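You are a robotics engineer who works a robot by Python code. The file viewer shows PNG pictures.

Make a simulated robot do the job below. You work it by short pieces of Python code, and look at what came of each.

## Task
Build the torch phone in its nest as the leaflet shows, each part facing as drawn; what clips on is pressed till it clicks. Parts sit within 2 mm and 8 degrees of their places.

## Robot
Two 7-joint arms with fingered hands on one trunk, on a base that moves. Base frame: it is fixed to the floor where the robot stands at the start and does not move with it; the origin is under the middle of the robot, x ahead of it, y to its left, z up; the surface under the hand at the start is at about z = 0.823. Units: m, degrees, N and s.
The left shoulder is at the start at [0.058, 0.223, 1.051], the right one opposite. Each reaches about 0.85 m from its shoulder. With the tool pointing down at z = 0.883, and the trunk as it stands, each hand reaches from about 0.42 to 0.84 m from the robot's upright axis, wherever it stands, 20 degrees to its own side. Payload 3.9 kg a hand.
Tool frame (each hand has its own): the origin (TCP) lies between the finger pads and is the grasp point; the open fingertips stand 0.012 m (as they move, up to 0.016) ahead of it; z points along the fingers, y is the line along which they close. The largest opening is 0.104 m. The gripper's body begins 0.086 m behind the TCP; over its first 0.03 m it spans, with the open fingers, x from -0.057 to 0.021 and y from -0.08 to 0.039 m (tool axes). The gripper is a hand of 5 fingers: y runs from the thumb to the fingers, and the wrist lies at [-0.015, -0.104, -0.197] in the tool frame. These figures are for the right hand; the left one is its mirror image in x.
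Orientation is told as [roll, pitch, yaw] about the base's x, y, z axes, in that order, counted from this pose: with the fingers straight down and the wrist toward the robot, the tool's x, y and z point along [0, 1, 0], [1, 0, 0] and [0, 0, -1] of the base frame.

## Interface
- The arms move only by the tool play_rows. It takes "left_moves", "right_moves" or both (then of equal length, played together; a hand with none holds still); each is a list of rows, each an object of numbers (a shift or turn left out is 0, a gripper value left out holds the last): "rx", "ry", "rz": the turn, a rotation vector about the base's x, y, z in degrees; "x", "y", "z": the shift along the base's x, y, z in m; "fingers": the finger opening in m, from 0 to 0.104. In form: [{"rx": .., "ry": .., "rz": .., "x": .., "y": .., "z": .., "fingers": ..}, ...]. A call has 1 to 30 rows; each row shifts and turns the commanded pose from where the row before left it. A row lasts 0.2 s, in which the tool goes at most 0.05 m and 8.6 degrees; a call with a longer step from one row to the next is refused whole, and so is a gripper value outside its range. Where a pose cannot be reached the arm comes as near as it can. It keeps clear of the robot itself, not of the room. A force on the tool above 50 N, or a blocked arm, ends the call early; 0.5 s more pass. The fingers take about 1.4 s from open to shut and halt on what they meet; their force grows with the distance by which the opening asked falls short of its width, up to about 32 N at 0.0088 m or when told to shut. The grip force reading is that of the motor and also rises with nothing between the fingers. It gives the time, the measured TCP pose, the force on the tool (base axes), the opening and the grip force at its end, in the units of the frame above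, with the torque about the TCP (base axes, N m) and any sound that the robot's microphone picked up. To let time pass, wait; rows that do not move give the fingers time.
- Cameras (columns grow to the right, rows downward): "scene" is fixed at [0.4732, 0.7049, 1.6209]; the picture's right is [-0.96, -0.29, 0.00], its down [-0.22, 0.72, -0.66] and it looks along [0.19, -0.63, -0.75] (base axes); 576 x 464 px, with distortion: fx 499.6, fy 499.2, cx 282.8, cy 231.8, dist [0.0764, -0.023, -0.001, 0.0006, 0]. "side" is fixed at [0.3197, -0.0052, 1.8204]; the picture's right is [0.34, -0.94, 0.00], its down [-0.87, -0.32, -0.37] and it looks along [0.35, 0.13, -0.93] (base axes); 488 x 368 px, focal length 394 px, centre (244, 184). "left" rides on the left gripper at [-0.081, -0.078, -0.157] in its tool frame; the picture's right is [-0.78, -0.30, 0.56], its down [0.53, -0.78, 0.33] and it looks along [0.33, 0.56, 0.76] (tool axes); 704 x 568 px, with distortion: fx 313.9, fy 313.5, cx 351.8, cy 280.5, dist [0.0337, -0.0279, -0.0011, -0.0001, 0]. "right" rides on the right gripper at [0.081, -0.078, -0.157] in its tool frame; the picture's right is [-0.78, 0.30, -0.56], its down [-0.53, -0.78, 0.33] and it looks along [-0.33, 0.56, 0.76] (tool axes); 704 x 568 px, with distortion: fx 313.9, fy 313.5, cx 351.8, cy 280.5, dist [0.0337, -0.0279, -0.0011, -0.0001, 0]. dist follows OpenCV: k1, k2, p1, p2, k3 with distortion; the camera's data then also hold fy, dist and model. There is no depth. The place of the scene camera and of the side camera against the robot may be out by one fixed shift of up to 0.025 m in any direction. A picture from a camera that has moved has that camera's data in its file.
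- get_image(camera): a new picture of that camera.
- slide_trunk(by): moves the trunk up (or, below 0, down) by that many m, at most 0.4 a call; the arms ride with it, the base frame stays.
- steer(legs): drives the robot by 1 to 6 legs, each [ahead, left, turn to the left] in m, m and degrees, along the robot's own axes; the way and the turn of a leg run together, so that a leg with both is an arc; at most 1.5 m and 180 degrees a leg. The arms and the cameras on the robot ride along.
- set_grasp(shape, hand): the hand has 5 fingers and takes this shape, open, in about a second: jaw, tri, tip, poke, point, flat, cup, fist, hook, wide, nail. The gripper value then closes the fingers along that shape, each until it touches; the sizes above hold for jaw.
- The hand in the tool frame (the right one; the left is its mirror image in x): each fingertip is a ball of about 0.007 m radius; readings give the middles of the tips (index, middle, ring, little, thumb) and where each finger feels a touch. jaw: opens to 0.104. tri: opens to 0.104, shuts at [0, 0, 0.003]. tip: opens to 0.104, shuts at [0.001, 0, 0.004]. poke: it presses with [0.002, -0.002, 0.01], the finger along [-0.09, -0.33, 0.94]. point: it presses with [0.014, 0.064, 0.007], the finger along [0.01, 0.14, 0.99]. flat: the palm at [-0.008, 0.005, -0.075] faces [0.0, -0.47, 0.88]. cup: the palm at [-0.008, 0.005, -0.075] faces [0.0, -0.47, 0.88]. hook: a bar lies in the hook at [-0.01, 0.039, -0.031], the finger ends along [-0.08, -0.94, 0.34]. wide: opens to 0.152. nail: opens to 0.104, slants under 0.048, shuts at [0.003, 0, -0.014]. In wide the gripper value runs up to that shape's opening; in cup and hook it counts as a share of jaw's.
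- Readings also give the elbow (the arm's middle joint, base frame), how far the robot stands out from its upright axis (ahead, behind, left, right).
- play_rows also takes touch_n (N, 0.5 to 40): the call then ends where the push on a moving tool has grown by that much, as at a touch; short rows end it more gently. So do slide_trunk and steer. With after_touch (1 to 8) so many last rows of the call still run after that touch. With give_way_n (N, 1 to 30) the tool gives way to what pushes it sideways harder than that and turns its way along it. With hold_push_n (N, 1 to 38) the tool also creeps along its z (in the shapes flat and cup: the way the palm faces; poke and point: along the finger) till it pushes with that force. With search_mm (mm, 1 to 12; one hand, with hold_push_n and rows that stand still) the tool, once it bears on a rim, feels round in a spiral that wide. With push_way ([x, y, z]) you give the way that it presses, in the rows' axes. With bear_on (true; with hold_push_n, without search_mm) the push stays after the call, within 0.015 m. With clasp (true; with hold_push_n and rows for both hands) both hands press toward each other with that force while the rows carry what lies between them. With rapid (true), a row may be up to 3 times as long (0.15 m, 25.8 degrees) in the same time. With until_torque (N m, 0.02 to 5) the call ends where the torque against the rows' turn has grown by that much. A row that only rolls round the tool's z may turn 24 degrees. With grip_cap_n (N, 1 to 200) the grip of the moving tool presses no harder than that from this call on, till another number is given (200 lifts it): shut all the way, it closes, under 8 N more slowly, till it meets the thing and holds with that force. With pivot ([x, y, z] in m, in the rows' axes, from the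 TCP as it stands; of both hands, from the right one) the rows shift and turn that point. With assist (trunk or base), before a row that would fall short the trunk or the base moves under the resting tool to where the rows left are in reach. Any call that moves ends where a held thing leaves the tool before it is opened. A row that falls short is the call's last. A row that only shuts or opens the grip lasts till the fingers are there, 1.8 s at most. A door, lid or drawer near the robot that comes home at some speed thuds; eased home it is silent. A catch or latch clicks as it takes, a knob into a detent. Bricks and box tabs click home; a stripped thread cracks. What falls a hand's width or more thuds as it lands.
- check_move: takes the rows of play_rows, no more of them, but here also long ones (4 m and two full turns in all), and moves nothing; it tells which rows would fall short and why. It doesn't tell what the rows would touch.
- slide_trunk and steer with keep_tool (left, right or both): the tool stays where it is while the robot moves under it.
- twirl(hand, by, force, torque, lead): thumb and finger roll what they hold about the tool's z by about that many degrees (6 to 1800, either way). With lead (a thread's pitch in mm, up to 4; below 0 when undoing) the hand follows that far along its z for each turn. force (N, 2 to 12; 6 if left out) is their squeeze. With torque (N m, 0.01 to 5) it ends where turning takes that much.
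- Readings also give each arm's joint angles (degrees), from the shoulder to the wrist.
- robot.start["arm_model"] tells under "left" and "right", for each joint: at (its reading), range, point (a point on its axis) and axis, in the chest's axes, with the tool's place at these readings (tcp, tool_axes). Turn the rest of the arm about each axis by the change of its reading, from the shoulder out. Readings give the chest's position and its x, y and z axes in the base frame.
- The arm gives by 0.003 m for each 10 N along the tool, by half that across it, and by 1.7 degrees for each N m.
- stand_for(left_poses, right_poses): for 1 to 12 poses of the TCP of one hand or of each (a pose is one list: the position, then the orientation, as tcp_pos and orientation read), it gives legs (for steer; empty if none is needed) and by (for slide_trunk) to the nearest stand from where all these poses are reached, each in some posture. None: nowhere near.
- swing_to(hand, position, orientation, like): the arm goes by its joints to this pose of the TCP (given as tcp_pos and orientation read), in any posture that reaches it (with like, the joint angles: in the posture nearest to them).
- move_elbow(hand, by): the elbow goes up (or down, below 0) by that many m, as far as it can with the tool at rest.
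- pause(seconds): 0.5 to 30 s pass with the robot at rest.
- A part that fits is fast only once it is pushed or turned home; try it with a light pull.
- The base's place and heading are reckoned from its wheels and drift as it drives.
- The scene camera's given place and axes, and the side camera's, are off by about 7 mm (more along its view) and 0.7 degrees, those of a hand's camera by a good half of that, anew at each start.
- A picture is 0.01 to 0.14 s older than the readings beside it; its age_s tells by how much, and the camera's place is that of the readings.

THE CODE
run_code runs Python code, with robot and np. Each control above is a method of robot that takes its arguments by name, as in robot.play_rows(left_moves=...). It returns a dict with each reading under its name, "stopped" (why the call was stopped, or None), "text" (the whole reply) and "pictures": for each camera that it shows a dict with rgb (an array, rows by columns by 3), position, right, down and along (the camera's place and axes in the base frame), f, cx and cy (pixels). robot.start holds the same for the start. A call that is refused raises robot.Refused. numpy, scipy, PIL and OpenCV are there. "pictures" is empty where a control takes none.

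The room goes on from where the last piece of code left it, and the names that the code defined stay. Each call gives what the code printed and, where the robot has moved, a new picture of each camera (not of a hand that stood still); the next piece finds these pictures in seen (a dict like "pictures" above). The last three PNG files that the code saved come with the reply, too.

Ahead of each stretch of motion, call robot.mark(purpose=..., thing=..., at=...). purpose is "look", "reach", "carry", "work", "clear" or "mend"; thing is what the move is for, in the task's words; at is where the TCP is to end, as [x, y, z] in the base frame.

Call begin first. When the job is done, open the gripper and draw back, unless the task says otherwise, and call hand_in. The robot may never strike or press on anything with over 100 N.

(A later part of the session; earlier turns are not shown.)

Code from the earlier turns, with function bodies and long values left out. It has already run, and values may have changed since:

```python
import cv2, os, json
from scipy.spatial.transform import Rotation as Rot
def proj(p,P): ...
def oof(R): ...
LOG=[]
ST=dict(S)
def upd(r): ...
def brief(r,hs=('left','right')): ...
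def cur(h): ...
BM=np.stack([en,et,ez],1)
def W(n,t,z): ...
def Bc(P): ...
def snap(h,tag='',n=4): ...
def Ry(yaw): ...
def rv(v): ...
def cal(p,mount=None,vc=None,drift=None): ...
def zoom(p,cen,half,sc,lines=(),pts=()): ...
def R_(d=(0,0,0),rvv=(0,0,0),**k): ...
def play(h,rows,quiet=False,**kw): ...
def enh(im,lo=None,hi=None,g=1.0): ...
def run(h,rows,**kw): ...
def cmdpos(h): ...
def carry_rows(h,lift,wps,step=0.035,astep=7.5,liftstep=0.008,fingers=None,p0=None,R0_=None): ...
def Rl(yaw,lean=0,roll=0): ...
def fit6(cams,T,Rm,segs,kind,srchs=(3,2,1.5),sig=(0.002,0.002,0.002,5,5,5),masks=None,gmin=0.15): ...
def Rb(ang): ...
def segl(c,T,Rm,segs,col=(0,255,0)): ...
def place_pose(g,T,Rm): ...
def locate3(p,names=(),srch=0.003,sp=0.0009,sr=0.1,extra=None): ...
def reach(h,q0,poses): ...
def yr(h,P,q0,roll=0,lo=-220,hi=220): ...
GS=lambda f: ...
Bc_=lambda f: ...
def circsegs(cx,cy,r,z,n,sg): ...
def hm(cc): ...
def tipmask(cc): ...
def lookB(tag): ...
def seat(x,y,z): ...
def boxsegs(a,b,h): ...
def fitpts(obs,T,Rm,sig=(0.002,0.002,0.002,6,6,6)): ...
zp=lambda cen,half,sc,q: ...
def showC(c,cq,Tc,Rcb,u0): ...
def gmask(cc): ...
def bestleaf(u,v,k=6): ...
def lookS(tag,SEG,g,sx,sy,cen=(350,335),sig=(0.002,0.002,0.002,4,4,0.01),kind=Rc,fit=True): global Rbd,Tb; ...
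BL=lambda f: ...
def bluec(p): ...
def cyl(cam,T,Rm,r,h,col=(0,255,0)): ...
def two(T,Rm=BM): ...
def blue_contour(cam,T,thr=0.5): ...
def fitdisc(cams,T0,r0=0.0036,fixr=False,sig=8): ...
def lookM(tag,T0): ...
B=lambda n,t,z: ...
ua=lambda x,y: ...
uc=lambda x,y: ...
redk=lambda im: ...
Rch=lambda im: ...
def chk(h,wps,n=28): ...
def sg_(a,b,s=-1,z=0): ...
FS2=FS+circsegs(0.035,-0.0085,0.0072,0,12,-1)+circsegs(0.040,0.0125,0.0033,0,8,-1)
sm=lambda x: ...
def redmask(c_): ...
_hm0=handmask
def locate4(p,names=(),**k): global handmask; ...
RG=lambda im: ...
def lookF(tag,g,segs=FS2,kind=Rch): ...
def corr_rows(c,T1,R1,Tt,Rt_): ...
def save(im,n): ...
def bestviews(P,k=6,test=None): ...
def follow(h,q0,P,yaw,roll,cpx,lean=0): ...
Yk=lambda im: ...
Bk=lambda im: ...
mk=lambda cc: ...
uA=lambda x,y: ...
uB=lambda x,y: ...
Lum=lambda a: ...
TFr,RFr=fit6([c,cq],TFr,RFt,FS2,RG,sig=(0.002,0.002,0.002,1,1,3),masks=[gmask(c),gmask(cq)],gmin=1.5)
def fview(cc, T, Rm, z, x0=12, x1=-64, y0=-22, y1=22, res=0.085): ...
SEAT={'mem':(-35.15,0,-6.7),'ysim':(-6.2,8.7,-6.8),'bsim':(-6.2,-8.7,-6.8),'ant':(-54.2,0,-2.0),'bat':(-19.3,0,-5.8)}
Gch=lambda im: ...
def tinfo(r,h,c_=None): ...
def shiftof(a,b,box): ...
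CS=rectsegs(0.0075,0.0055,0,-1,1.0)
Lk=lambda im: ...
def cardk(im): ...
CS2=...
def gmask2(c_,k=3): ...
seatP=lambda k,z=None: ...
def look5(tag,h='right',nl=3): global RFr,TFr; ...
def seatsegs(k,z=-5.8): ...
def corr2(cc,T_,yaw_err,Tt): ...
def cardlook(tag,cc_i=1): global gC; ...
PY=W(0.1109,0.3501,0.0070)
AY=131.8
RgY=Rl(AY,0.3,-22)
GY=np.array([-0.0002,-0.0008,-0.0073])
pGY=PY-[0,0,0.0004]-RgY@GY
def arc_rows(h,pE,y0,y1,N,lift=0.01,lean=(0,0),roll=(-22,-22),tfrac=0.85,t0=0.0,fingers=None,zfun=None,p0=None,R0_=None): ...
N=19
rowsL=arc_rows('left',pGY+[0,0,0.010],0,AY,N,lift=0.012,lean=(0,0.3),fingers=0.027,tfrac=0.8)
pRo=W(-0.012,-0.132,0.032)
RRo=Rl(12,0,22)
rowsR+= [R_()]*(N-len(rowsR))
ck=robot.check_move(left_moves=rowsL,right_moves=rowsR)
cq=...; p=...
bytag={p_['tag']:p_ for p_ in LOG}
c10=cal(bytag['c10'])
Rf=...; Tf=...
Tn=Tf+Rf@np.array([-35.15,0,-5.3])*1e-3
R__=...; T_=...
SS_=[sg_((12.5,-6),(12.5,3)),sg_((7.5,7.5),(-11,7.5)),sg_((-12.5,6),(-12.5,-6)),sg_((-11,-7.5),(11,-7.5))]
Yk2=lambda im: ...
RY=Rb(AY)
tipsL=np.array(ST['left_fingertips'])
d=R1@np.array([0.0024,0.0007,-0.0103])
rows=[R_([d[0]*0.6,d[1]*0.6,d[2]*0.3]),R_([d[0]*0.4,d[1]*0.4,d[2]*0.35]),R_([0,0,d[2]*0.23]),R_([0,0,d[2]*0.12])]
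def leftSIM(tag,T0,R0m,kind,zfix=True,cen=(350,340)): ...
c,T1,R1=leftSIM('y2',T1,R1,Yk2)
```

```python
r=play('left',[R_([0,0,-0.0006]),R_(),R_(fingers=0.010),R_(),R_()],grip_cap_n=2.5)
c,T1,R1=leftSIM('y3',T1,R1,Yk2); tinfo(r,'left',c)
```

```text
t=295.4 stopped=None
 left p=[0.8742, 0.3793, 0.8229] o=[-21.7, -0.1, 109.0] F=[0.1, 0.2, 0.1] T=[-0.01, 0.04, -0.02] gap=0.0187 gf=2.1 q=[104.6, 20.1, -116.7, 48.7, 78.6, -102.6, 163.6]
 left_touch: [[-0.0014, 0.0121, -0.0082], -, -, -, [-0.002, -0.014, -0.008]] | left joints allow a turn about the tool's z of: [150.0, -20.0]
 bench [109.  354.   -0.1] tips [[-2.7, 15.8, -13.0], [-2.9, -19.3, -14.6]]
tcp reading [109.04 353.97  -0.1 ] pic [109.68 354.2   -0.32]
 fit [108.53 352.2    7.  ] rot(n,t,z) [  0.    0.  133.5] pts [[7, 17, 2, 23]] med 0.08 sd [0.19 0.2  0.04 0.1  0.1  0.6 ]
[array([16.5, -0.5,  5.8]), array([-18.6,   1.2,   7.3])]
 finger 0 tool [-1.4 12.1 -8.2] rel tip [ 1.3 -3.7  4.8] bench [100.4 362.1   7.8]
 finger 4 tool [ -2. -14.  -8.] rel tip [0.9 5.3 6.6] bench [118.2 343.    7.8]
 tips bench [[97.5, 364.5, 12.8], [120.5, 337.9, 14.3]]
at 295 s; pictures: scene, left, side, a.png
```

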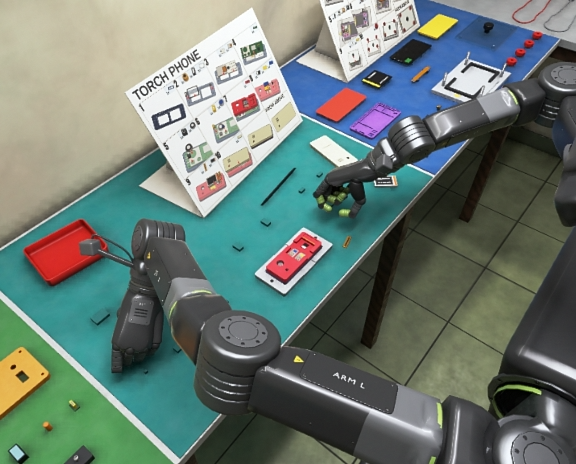

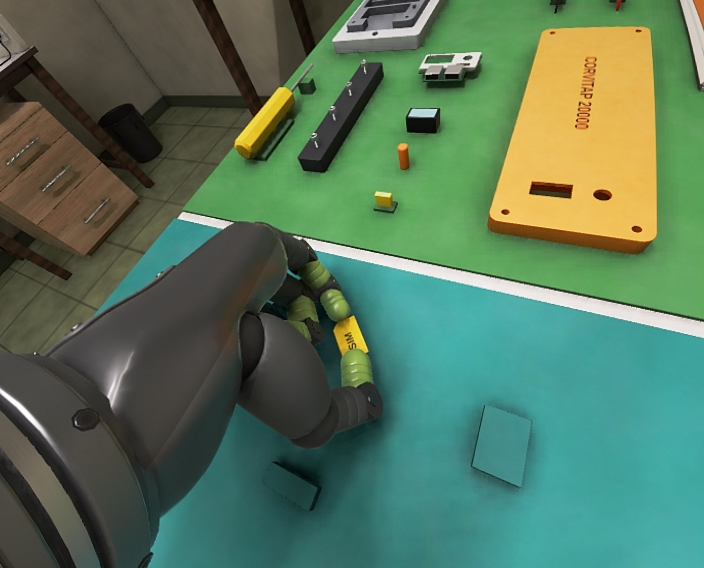

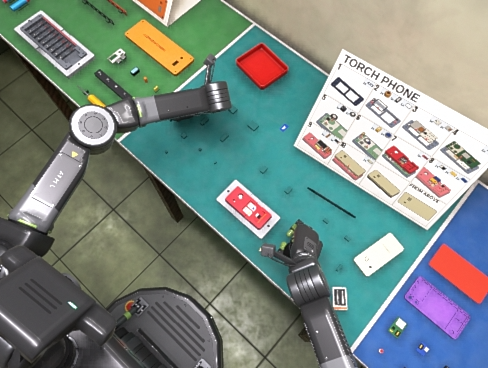

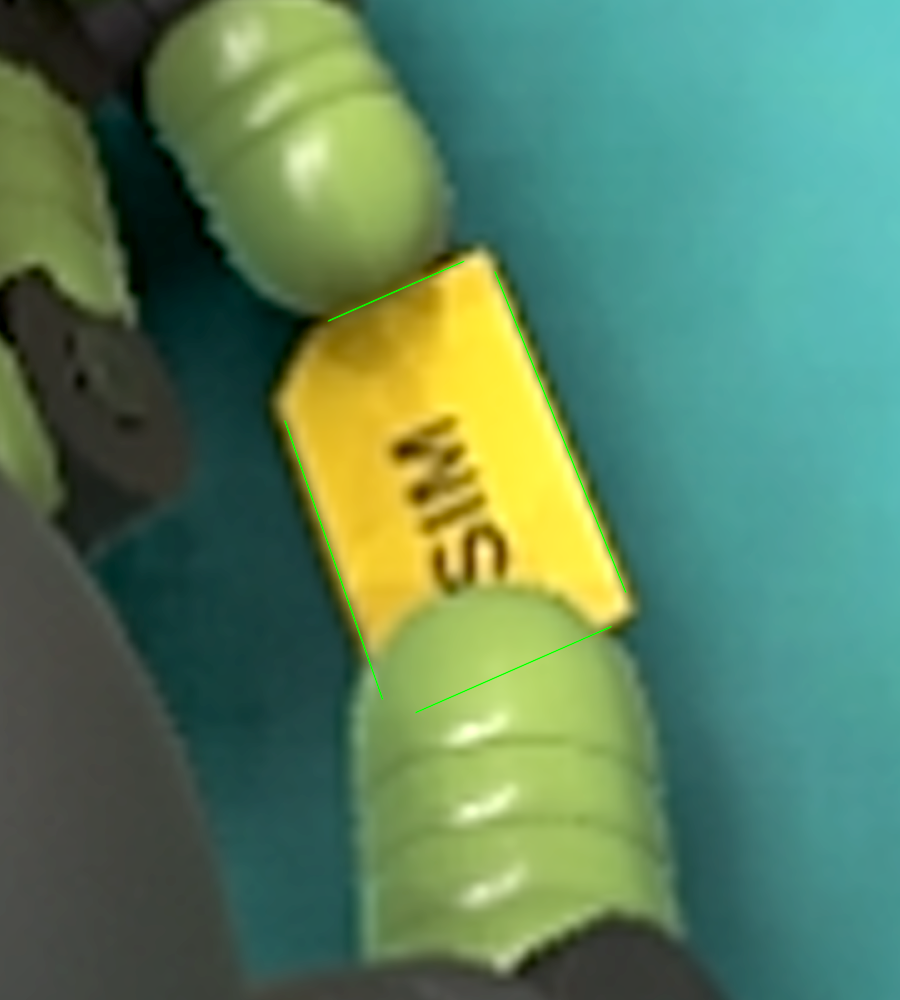

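```python
robot.mark(purpose='carry',thing='yellow SIM card',at=[float(v) for v in W(-0.016,-0.008,0.018)])
c3=c; gY=(c['tR'].T@(T1-c['tpos']),c['tR'].T@R1)
r=play('left',[R_([0,0,0.0015]),R_([0,0,0.0015])])
cA=cal(snap('left','y4',n=3)); tinfo(r,'left',cA)
r=upd(robot.pause(seconds=2.0)); brief(r,('left',))
cB=cal(snap('left','y5',n=3)); tinfo(r,'left',cB)
save(np.hstack([enh(zoom(cc,(350,337),(30,38),10,segl(cc,cc['tpos']+cc['tR']@gY[0],cc['tR']@gY[1],SS_)),g=0.8) for cc in (c3,cA,cB)]),'a.png')
```

```text
t=296.3 stopped=None
 left p=[0.8751, 0.3779, 0.8245] o=[-21.7, -0.1, 109.0] F=[-0.4, 0.5, -0.8] T=[0.0, 0.02, 0.0] gap=0.0183 gf=2.1 q=[105.9, 19.8, -119.1, 49.0, 80.7, -101.9, 163.7]
 left_touch: [[-0.0018, 0.0124, -0.0076], -, -, -, [-0.003, -0.0129, -0.0081]] | left joints allow a turn about the tool's z of: [150.0, -20.0]
 bench [110.4 353.    1.5] tips [[-3.1, 16.7, -14.1], [-2.9, -18.1, -14.7]]
 finger 0 tool [-1.8 12.4 -7.6] rel tip [ 1.3 -4.3  6.5] bench [101.5 362.2  10.3]
 finger 4 tool [ -3.  -12.9  -8.1] rel tip [-0.1  5.2  6.6] bench [119.  343.9  11.2]
 tips bench [[97.7, 364.6, 16.8], [120.5, 338.3, 17.2]]
t=298.3 stopped=None
 left p=[0.8751, 0.378, 0.8245] o=[-21.7, -0.1, 109.0] F=[-0.1, 0.7, 0.3] T=[-0.01, 0.01, 0.01] gap=0.0183 gf=2.4 q=[105.9, 19.8, -119.0, 48.9, 80.7, -102.0, 163.7]
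 left_touch: [[-0.0023, 0.0122, -0.0072], -, -, -, [-0.0029, -0.0127, -0.0079]]
 finger 0 tool [-2.3 12.2 -7.2] rel tip [ 0.8 -4.5  6.9] bench [102.  362.6  10.1]
 finger 4 tool [ -2.9 -12.7  -7.9] rel tip [0.  5.4 6.8] bench [118.8 344.1  10.9]
 tips bench [[97.7, 364.7, 16.8], [120.5, 338.4, 17.2]]
at 298 s; pictures: scene, side, a.png
```

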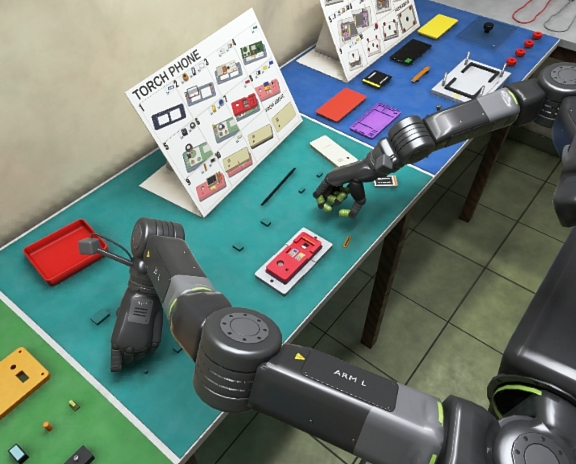

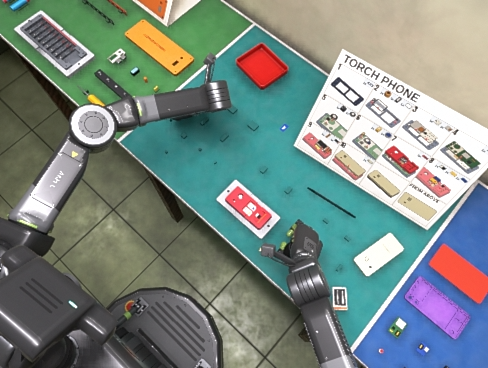

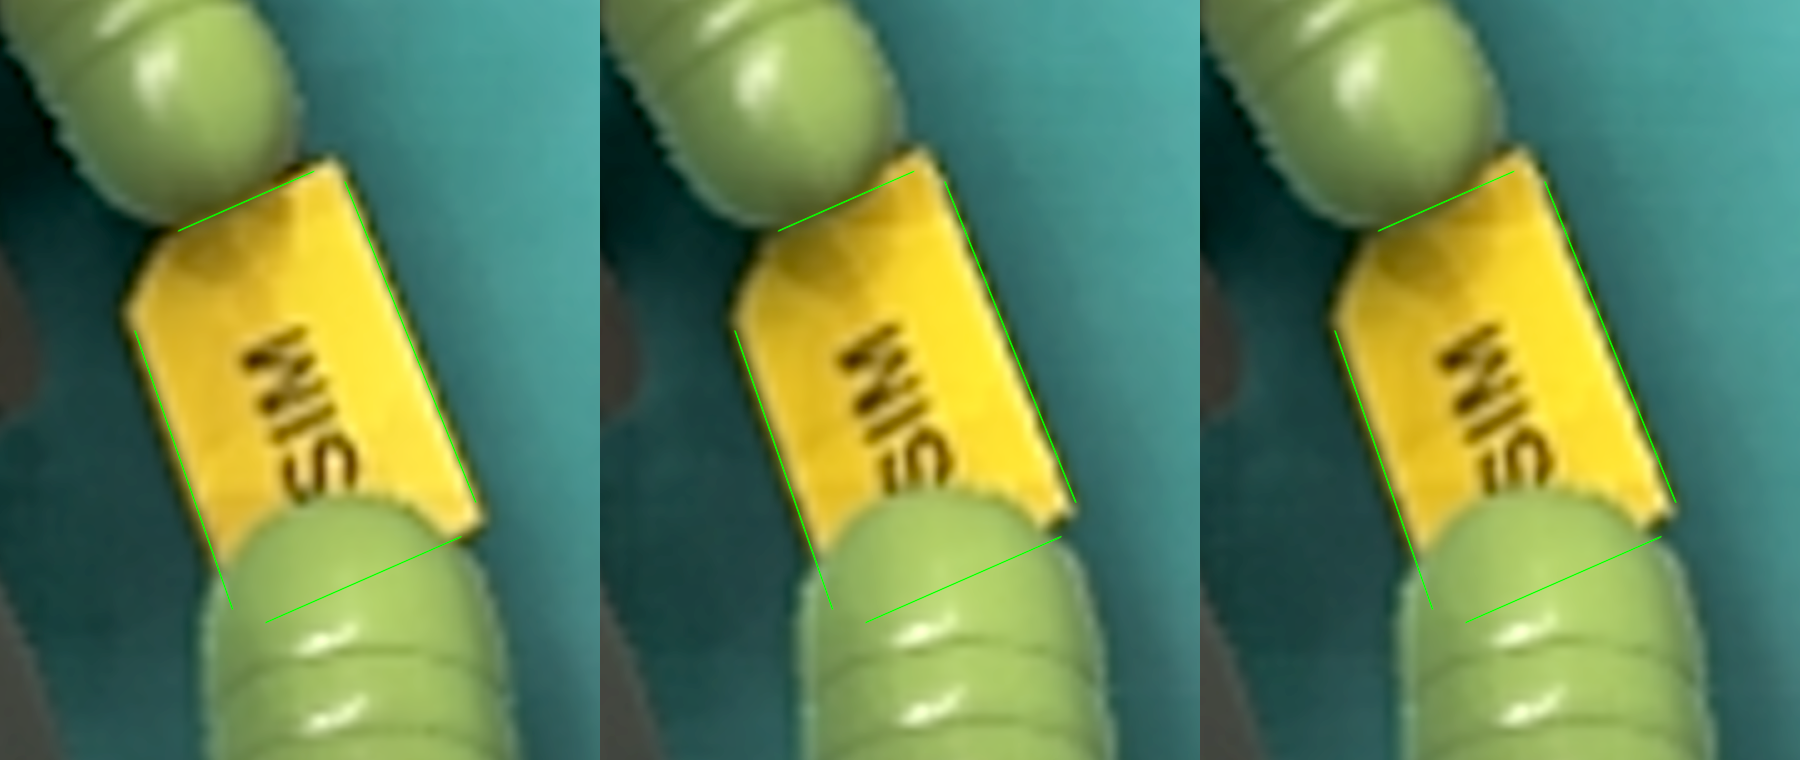

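```python
Tn=cB['tpos']+cB['tR']@gY[0]; Rn=cB['tR']@gY[1]
SS5=SS_+[sg_((12.0,4.3),(9.3,7.0))]
best=None
for ro in (-20,20):
    T2,R2=fit6([cB],Tn,Rn@rv([np.radians(ro),0,0]),SS5,Yk2,srchs=(3,2,1.2),sig=(0.001,0.001,0.0005,6,6,3),masks=[np.zeros((568,704),bool)],gmin=2.5)
    print(ro,'in tool',(cB['tR'].T@(T2-cB['tpos'])*1000).round(1),'normal in tool',(cB['tR'].T@R2[:,2]).round(2))
    if abs((cB['tR'].T@R2[:,2])[0])<0.3: best=(T2,R2)
T2,R2=best; gY=(cB['tR'].T@(T2-cB['tpos']),cB['tR'].T@R2)
RSIM=RFr@rv([0,0,np.pi]); RSIM=Rb(89.75-180)
pH,RH=place_pose(gY,seatP('ysim',7.0),RSIM); print(Bc(pH)*1000,oof(RH))
e_=Rot.from_matrix(Ry(-90).T@RH).as_euler('XYZ',degrees=True); print('lean,roll,yaw dev',e_)
def arc_rows2(h,pE,RE,dyaw,N,zfun,tfrac=0.85,t0=0.0,rfrac=(0.3,1.0)):
    p0,R0_=cur(h); w=np.ones(N); w[[0,-1]]=0.45; w[[1,-2]]=0.8; u=np.r_[0,np.cumsum(w)]/w.sum()
    Rz_=lambda a: rv([0,0,np.radians(a)])
    resid=Rot.from_matrix((Rz_(dyaw)@R0_).T@RE).as_rotvec()
    Ps=[];Rs=[]
    for s in u:
        P=p0+(pE-p0)*sm((s-t0)/(tfrac-t0)); P[2]=zfun(s,p0[2],pE[2]); Ps.append(P); Rs.append(Rz_(dyaw*s)@R0_@rv(resid*sm((s-rfrac[0])/(rfrac[1]-rfrac[0]))))
    rows=[R_(Ps[i+1]-Ps[i],np.degrees(Rot.from_matrix(Rs[i+1]@Rs[i].T).as_rotvec())) for i in range(N)]
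    print('max step',round(max(np.linalg.norm([x['rx'],x['ry'],x['rz']]) for x in rows),1),round(max(np.linalg.norm([x['x'],x['y'],x['z']]) for x in rows),3))
    return rows
zf=lambda s,z0,z1: z0+0.009*sm(s/0.15)+(z1+0.005-z0-0.009)*sm((s-0.25)/0.4)-0.005*sm((s-0.85)/0.15)
rows=arc_rows2('left',pH,RH,-223.5,30,zf,tfrac=0.92,t0=0.08,rfrac=(0.25,0.9))
r=run('left',rows)
```

```text
fit [108.98 352.01   9.93] rot(n,t,z) [-10.2   1.9 133.5] pts [[4, 16, 1, 22, 4]] med 0.05 sd [0.42 0.33 0.99 2.07 1.7  0.61]
-20 in tool [-0.6 -0.3 -7.7] normal in tool [-0.2   0.03 -0.98]
 fit [108.31 352.99   9.88] rot(n,t,z) [ 21.7   7.2 133.9] pts [[2, 17, 2, 21, 0]] med 0.07 sd [0.43 0.35 1.01 2.88 2.29 0.65]
20 in tool [-0.7  0.9 -7.6] normal in tool [-0.68  0.13 -0.72]
[-14.4215  -7.595   23.1592] [ -11.4697   -1.675  -115.0446]
lean,roll,yaw dev [ -1.1573 -11.5326   2.596 ]
max step 7.9 0.024
t=304.9 stopped=None
 left p=[0.6218, 0.0922, 0.8464] o=[-11.8, -2.1, -114.7] F=[-0.7, 0.4, -0.2] T=[-0.01, -0.01, -0.02] gap=0.0182 gf=2.2 q=[100.1, 21.0, -94.5, 72.8, 128.1, -65.4, -46.9]
 left_touch: [[-0.0021, 0.0123, -0.0075], -, -, -, [-0.0032, -0.0128, -0.0079]] | left joints allow a turn about the tool's z of: [60.0, -180.0]
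 bench [-14.3  -7.9  23.4] tips [[-3.1, 16.7, -14.1], [-2.9, -18.1, -14.7]]
at 305 s; pictures: scene, left, side
```

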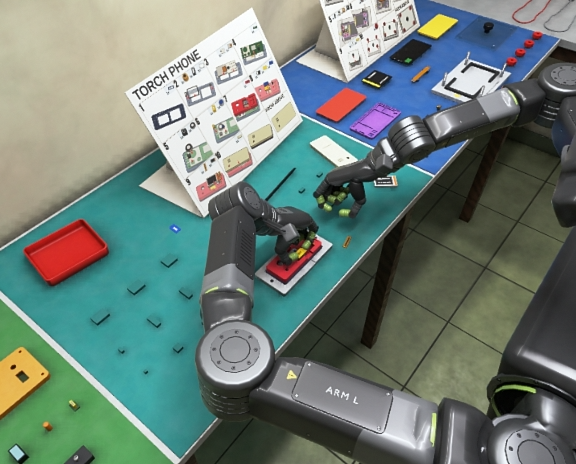

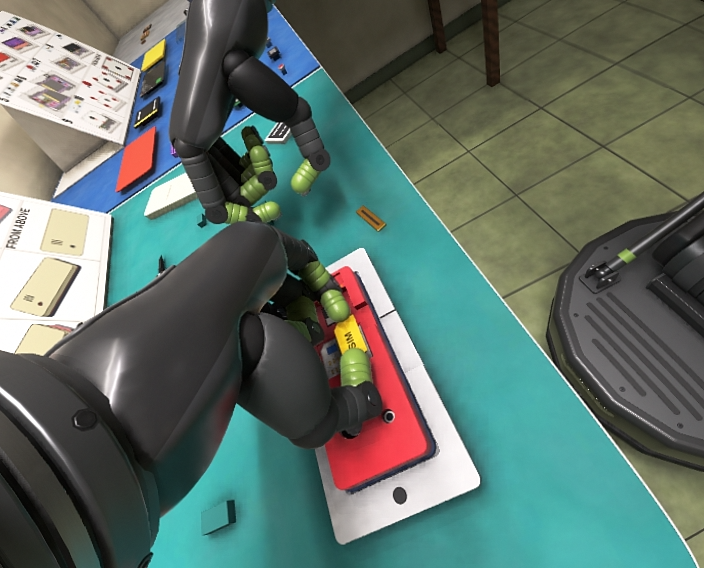

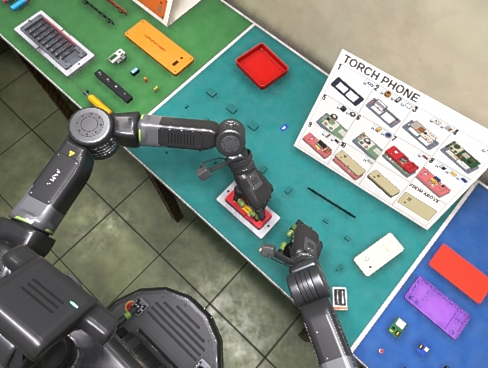

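```python
SOUT=[sg_((12.5,-7.5),(12.5,4)),sg_((12.5,4),(9,7.5)),sg_((9,7.5),(-12.5,7.5)),sg_((-12.5,7.5),(-12.5,-7.5)),sg_((-12.5,-7.5),(12.5,-7.5))]
Yk3=lambda im: im[...,1]-im[...,2]+0.3*im[...,0]
def fingm(c_,k=3):
    f=c_['rgb'].astype(int); m=((f[...,1]-f[...,0])>6)&((f[...,1]-f[...,2])>20); return cv2.dilate(m.astype(np.uint8),np.ones((k,k),np.uint8))>0
def simlook(tag,g,key,kind,Tn=None,Rn=None,sig=(0.001,0.001,0.001,8,5,3),gmin=2.0):
    c,cq,Tf,Rf=look5(tag,nl=4)
    if Tn is None: Tn=c['tpos']+c['tR']@g[0]; Rn=c['tR']@g[1]
    T_,R__=fit6([c,cq],Tn,Rn,SS5,kind,srchs=(3,2,1.2),sig=sig,masks=[fingm(c),fingm(cq)],gmin=gmin)
    print('prior',(Rf.T@(Tn-Tf)*1000).round(2),'fit',(Rf.T@(T_-Tf)*1000).round(2),'seat',SEAT[key],'corner z',[round(float((Rf.T@(T_+R__@np.array([x,y,0])*1e-3-Tf))[2]*1000),1) for x,y in ((12.5,-7.5),(12.5,7.5),(-12.5,7.5),(-12.5,-7.5))])
    save(np.hstack([enh(zoom(x,proj(x,T_),(hw,hw),440/hw,segl(x,T_,R__,SOUT)+segl(x,Tf,Rf,seatsegs(key),(0,255,255))),g=0.7)[:880,:880] for x,hw in ((c,40),(cq,32))]),'a.png')
    return c,cq,Tf,Rf,T_,R__
c,cq,Tf,Rf,T_,R__=simlook('y6',gY,'ysim',Yk3); tinfo(r,'left',c)
```

```text
locate3 ['scrL'] 261 [-0.37 -0.63 -0.11 -0.01 -0.   -0.03] sd [0.04 0.03 0.13] lm res [0.1 0.2] tcp [-14.97  -7.95  23.61]
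locate3 ['scrR'] 261 [ 0.75  0.19 -0.07  0.18  0.05  0.07] sd [0.12 0.07 0.29] lm res [0.5 0.5] tcp [ -10.63 -131.5    33.05]
 fit [-4.67 -1.18 24.22] rot(n,t,z) [ 0.6  0.3 89.7] pts [[24, 81, 21, 0, 0, 9, 0, 0, 0, 0, 0, 0, 0, 0, 0, 0, 0, 0, 2, 2, 2, 2, 1, 1, 0, 1], [17, 63, 27, 38, 14, 16, 0, 0, 0, 0, 0, 0, 0, 0, 0, 0, 0, 0, 2, 2, 2, 2, 1, 0, 0, 1]] med 0.06 sd [0.05 0.05 0.12 0.13 0.21 0.06]
 fit [-14.03  -7.19  31.49] rot(n,t,z) [ -0.6   1.2 -89.6] pts [[7, 15, 1, 22, 4], [0, 14, 10, 23, 0]] med 0.09 sd [0.1  0.21 0.23 1.48 1.08 0.65]
prior [-6.32  9.31  6.94] fit [-6.1   9.4   7.14] seat (-6.2, 8.7, -6.8) corner z [6.8, 6.8, 7.5, 7.5]
 finger 0 tool [-2.1 12.3 -7.5] rel tip [ 1.  -4.4  6.6] bench [-15.9 -19.9  31.8]
 finger 4 tool [ -3.2 -12.8  -7.9] rel tip [-0.3  5.3  6.8] bench [-16.    5.2  31.5]
 tips bench [[-15.7, -24.1, 38.6], [-14.1, 10.7, 37.9]]
at 305 s; pictures: a.png
```

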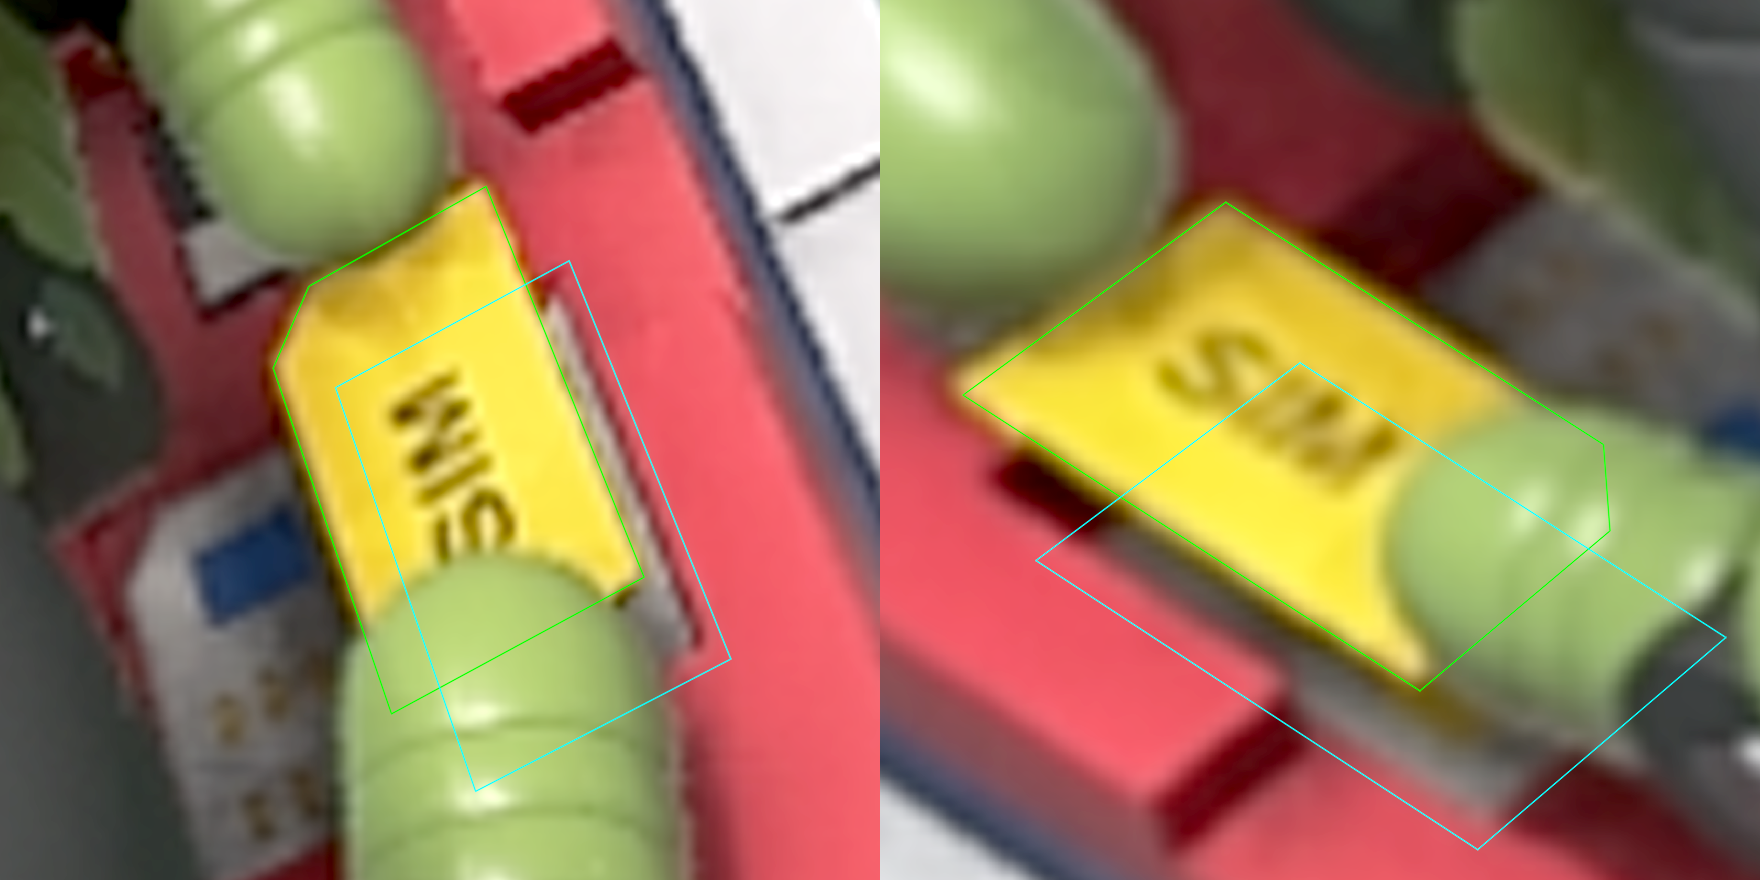

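```python
gY=(c['tR'].T@(T_-c['tpos']),c['tR'].T@R__)
def yawerr(R__,Rf,off=180): 
    a=np.degrees(np.arctan2(*(Rf.T@R__)[[1,0],0]))-off; return (a+180)%360-180
print(yawerr(R__,Rf))
d,rr=corr2(c,T_,yawerr(R__,Rf),Tf+Rf@np.array([-5.6,8.7,2.6])*1e-3); print(BM.T@d*1000)
r=play('left',[R_([d[0]*0.6,d[1]*0.6,d[2]*0.3],rr*0.6),R_([d[0]*0.4,d[1]*0.4,d[2]*0.3],rr*0.4),R_([0,0,d[2]*0.2]),R_([0,0,d[2]*0.2])],touch_n=2.0)
c,cq,Tf,Rf,T_,R__=simlook('y7',gY,'ysim',Yk3); tinfo(r,'left',c); print(yawerr(R__,Rf))
```

```text
0.7929039688353896
[ 0.6447  0.4878 -4.5459]
t=305.9 stopped=None
 left p=[0.6227, 0.0942, 0.8428] o=[-11.9, -1.9, -115.4] F=[0.7, -0.3, 1.1] T=[-0.02, -0.02, 0.04] gap=0.0182 gf=2.6 q=[99.7, 20.8, -94.4, 72.0, 127.9, -66.0, -47.9]
 left_touch: [[-0.0022, 0.0115, -0.0076], -, -, -, [-0.0027, -0.013, -0.0082]] | left joints allow a turn about the tool's z of: [60.0, -180.0]
 bench [-14.2  -5.7  19.8] tips [[-3.1, 16.7, -14.1], [-2.9, -18.1, -14.7]]
locate3 ['scrL'] 261 [-0.14 -0.81  0.04  0.01 -0.03 -0.03] sd [0.04 0.03 0.13] lm res [0.1 0.2] tcp [-14.02  -6.74  20.02]
locate3 ['scrR'] 269 [ 0.75  0.18 -0.    0.16  0.05  0.06] sd [0.11 0.07 0.29] lm res [0.4 0.4] tcp [ -10.64 -131.52   33.02]
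 fit [-4.7  -1.21 24.3 ] rot(n,t,z) [ 0.7  0.4 89.6] pts [[22, 81, 21, 0, 0, 7, 0, 0, 0, 0, 0, 0, 0, 0, 0, 0, 0, 0, 2, 2, 2, 2, 1, 0, 1, 2], [18, 63, 27, 38, 15, 17, 0, 0, 0, 0, 0, 0, 0, 0, 0, 0, 0, 0, 2, 2, 2, 2, 1, 0, 0, 1]] med 0.06 sd [0.05 0.05 0.12 0.13 0.21 0.06]
 fit [-13.11  -5.92  28.09] rot(n,t,z) [ -1.5   0.9 -90.8] pts [[6, 14, 1, 22, 4], [0, 15, 12, 22, 0]] med 0.1 sd [0.1  0.2  0.25 1.54 1.07 0.68]
prior [-4.88  8.38  3.48] fit [-4.79  8.42  3.67] seat (-6.2, 8.7, -6.8) corner z [3.5, 3.3, 3.8, 4.1]
 finger 0 tool [-2.2 11.5 -7.6] rel tip [ 0.9 -5.2  6.5] bench [-15.2 -17.9  28.3]
 finger 4 tool [ -2.7 -13.   -8.2] rel tip [0.2 5.1 6.5] bench [-14.3   6.6  28.2]
 tips bench [[-15.0, -22.9, 35.0], [-12.9, 11.8, 34.4]]
-0.3967990639902723
at 306 s; pictures: scene, left, side, a.png
```

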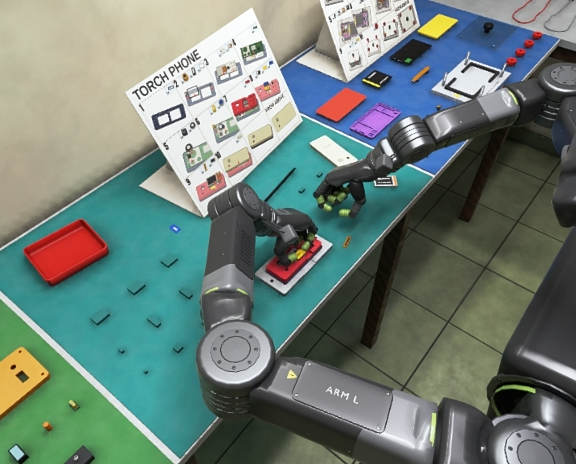

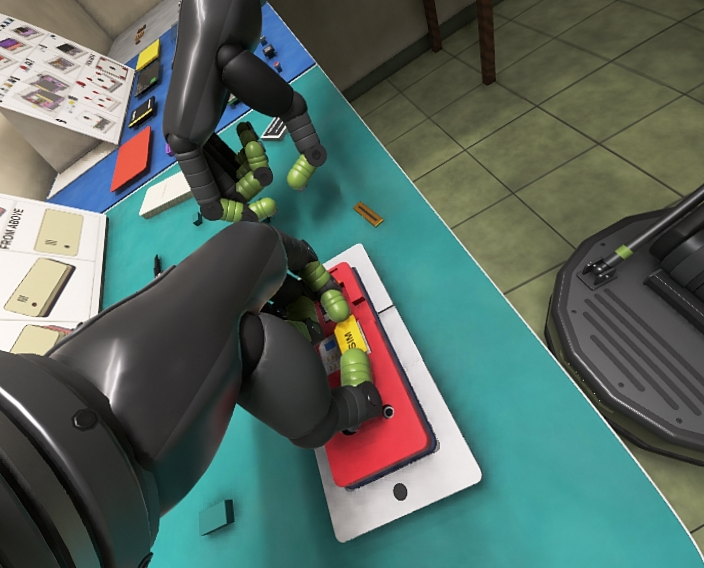

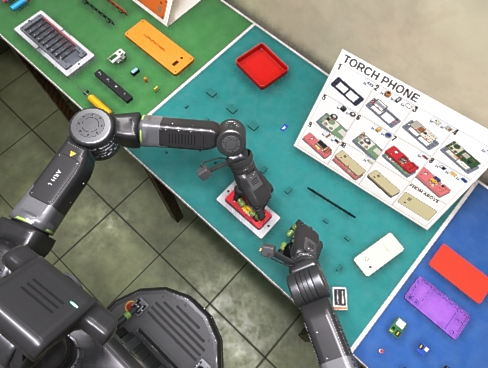

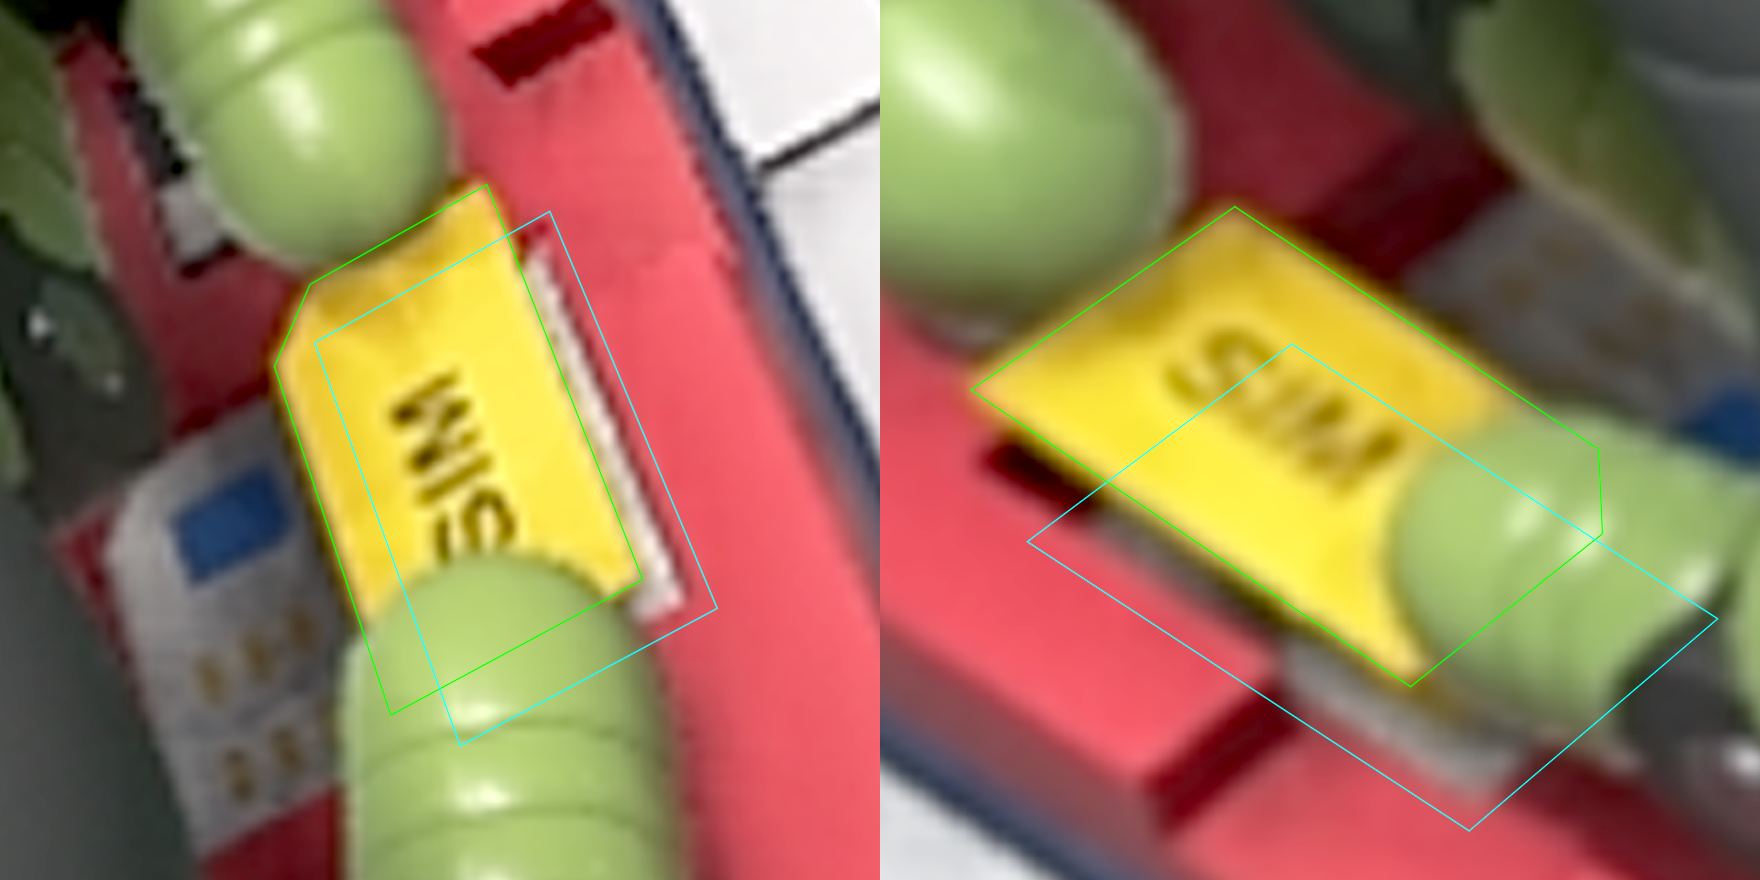

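```python
gY=(c['tR'].T@(T_-c['tpos']),c['tR'].T@R__)
r=play('left',[R_(B(-0.25,-0.7,-0.8),[0,0,0.2]),R_([0,0,-0.0006])],touch_n=2.0)
c,cq,Tf,Rf,T_,R__=simlook('y8',gY,'ysim',Yk3); tinfo(r,'left',c); print(yawerr(R__,Rf))
```

```text
t=306.6 stopped=None
 left p=[0.6223, 0.0925, 0.8417] o=[-11.9, -1.9, -115.4] F=[0.2, 1.5, 2.2] T=[0.02, -0.02, 0.03] gap=0.0183 gf=2.2 q=[99.5, 20.6, -94.4, 72.0, 127.8, -65.8, -47.9]
 left_touch: [[-0.002, 0.0118, -0.0077], -, -, -, [-0.0018, -0.016, -0.0071]] | left joints allow a turn about the tool's z of: [60.0, -180.0]
 bench [-13.9  -7.4  18.7] tips [[-3.1, 16.7, -14.1], [-2.9, -18.1, -14.7]]
locate3 ['scrL'] 264 [-0.36 -0.04  0.1  -0.01 -0.    0.01] sd [0.04 0.03 0.12] lm res [0.1 0.2] tcp [-14.12  -7.48  18.58]
locate3 ['scrR'] 268 [ 0.79  0.11 -0.19  0.17  0.04  0.06] sd [0.11 0.07 0.29] lm res [0.4 0.5] tcp [ -10.69 -131.51   33.05]
 fit [-4.69 -1.2  24.27] rot(n,t,z) [ 0.6  0.3 89.6] pts [[24, 82, 21, 0, 0, 9, 0, 0, 0, 0, 0, 0, 0, 0, 0, 0, 0, 0, 2, 2, 2, 2, 0, 0, 1, 2], [20, 63, 27, 38, 15, 19, 0, 0, 0, 0, 0, 0, 0, 0, 0, 0, 0, 0, 2, 2, 2, 2, 1, 0, 0, 1]] med 0.06 sd [0.05 0.05 0.12 0.13 0.2  0.06]
 fit [-13.26  -6.79  26.59] rot(n,t,z) [ -1.2   1.7 -90. ] pts [[7, 15, 1, 22, 4], [0, 15, 9, 22, 0]] med 0.11 sd [0.11 0.21 0.26 1.53 1.11 0.7 ]
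prior [-5.53  8.51  2.25] fit [-5.66  8.56  2.19] seat (-6.2, 8.7, -6.8) corner z [1.8, 1.7, 2.6, 2.7]
 finger 0 tool [-2.  11.8 -7.7] rel tip [ 1.1 -4.9  6.4] bench [-15.1 -19.   26.9]
 finger 4 tool [ -1.8 -16.   -7.1] rel tip [1.1 2.1 7.6] bench [-13.6   8.7  25.4]
 tips bench [[-15.1, -23.7, 33.5], [-13.0, 11.1, 33.0]]
0.37176277765740906
at 307 s; pictures: scene, side, a.png
```

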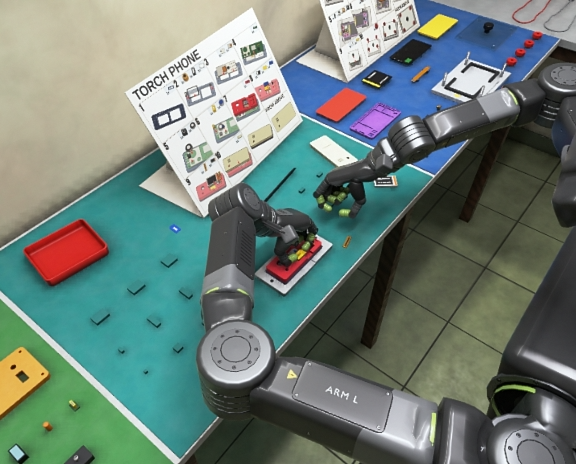

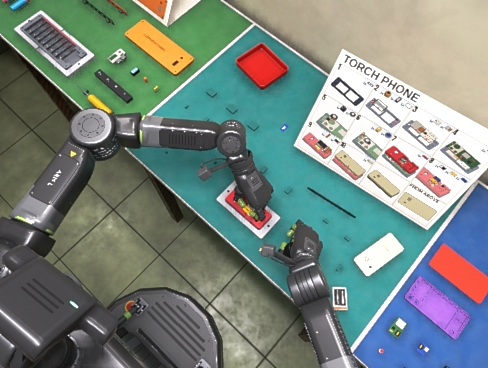

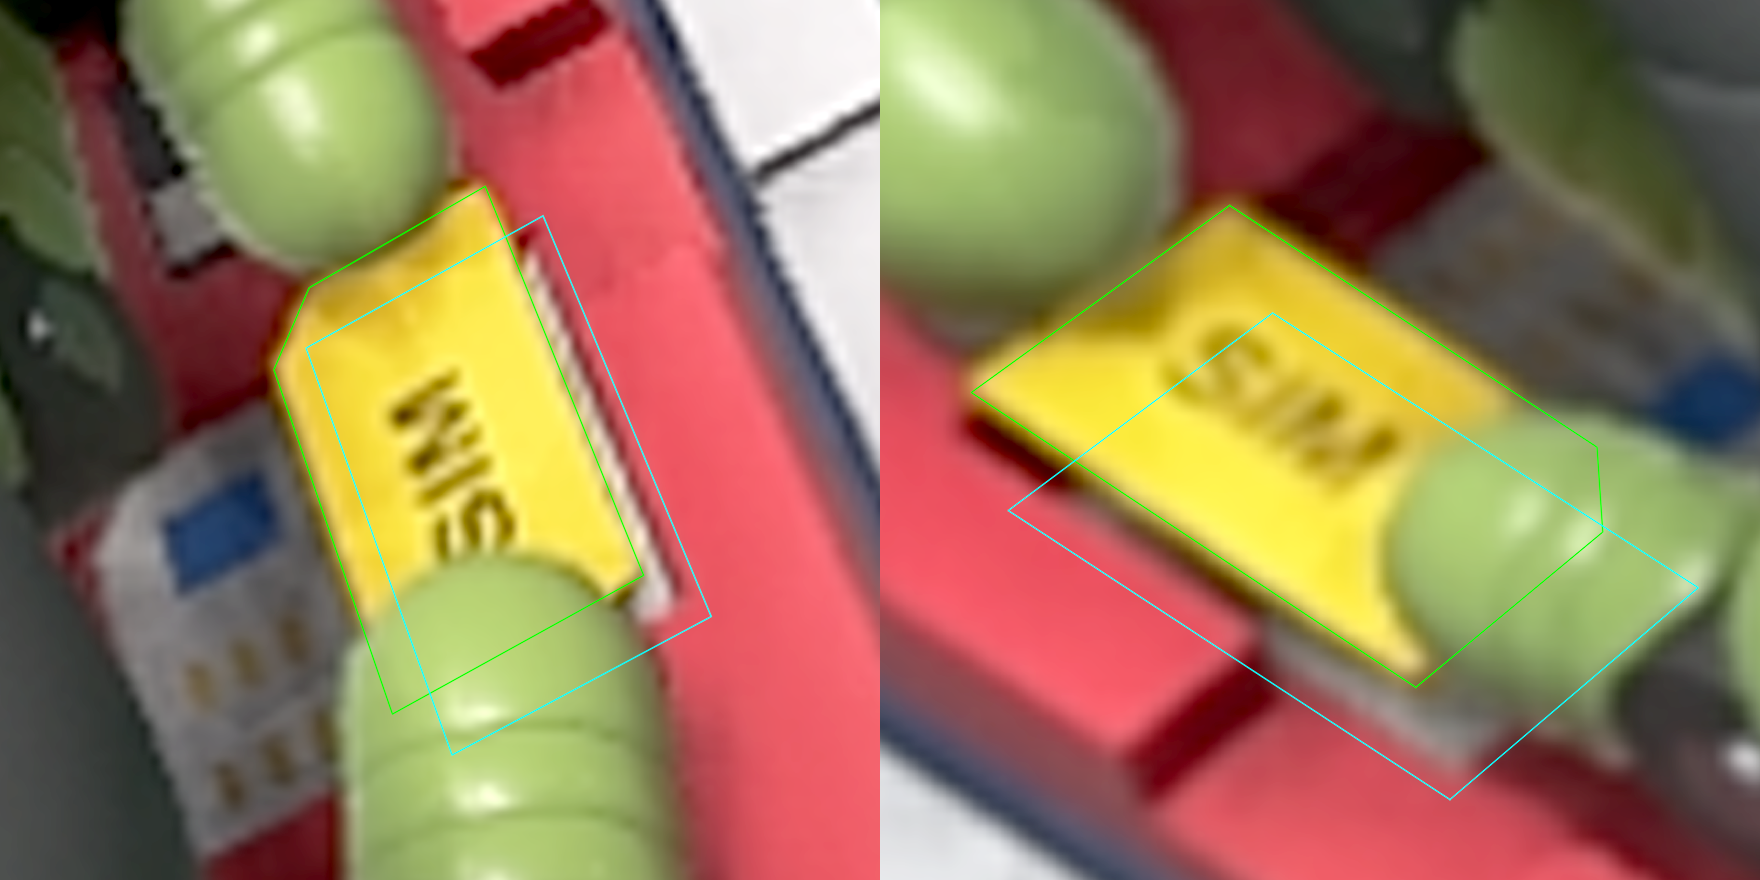

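```python
robot.mark(purpose='clear',thing='yellow SIM card',at=[float(v) for v in cur('left')[0]+[0,0,0.008]])
r=play('left',[R_([0,0,0.0005]),R_(fingers=0.0245),R_([0,0,0.002],fingers=0.028),R_([0,0,0.005])]); print(r.get('heard'))
c,cq,Tf,Rf,T_,R__=simlook('y9',gY,'ysim',Yk3,Tn=Tf+Rf@np.array([-6.2,8.7,-5.8])*1e-3,Rn=Rf@rv([0,0,np.pi]),sig=(0.002,0.002,0.001,5,5,5),gmin=1.5); print(yawerr(R__,Rf))
```

```text
t=308.4 stopped=None
 left p=[0.6214, 0.0922, 0.8484] o=[-11.9, -1.9, -115.4] F=[-0.6, -0.2, 0.3] T=[0.01, 0.0, 0.0] gap=0.0293 gf=0.1 q=[100.0, 20.7, -93.9, 72.2, 127.9, -66.4, -47.4]
 left_touch: [[-0.0005, 0.0187, -0.0082], -, -, -, -] | left joints allow a turn about the tool's z of: [60.0, -180.0]
 bench [-14.6  -8.   25.4] tips [[-2.0, 20.9, -13.6], [-2.0, -21.9, -14.9]]
None
locate3 ['scrL'] 255 [ 0.3  -0.02 -0.36  0.03 -0.04 -0.01] sd [0.04 0.04 0.14] lm res [0.  0.1] tcp [-14.4   -7.51  25.44]
locate3 ['scrR'] 248 [ 0.79  0.16 -0.03  0.17  0.06  0.06] sd [0.12 0.07 0.3 ] lm res [0.4 0.5] tcp [ -10.68 -131.56   33.1 ]
 fit [-4.71 -1.15 24.3 ] rot(n,t,z) [ 0.8  0.4 89.6] pts [[23, 80, 21, 0, 0, 7, 0, 0, 0, 0, 0, 0, 0, 0, 0, 0, 0, 0, 2, 2, 2, 2, 1, 0, 1, 2], [16, 63, 27, 38, 10, 17, 0, 0, 0, 0, 0, 0, 0, 1, 0, 0, 0, 0, 2, 2, 2, 2, 2, 0, 1, 2]] med 0.06 sd [0.05 0.05 0.13 0.14 0.22 0.06]
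 fit [-12.18  -7.3   18.69] rot(n,t,z) [ 10.    9.7 -88.1] pts [[3, 0, 2, 19, 1], [0, 0, 0, 0, 0]] med 0.06 sd [0.42 0.97 1.95 1.8  5.01 0.83]
prior [-6.25  8.67 -5.85] fit [-6.16  7.36 -5.75] seat (-6.2, 8.7, -6.8) corner z [-9.3, -6.5, -2.2, -5.0]
2.3945856832026493
at 308 s; pictures: scene, left, side, a.png
```

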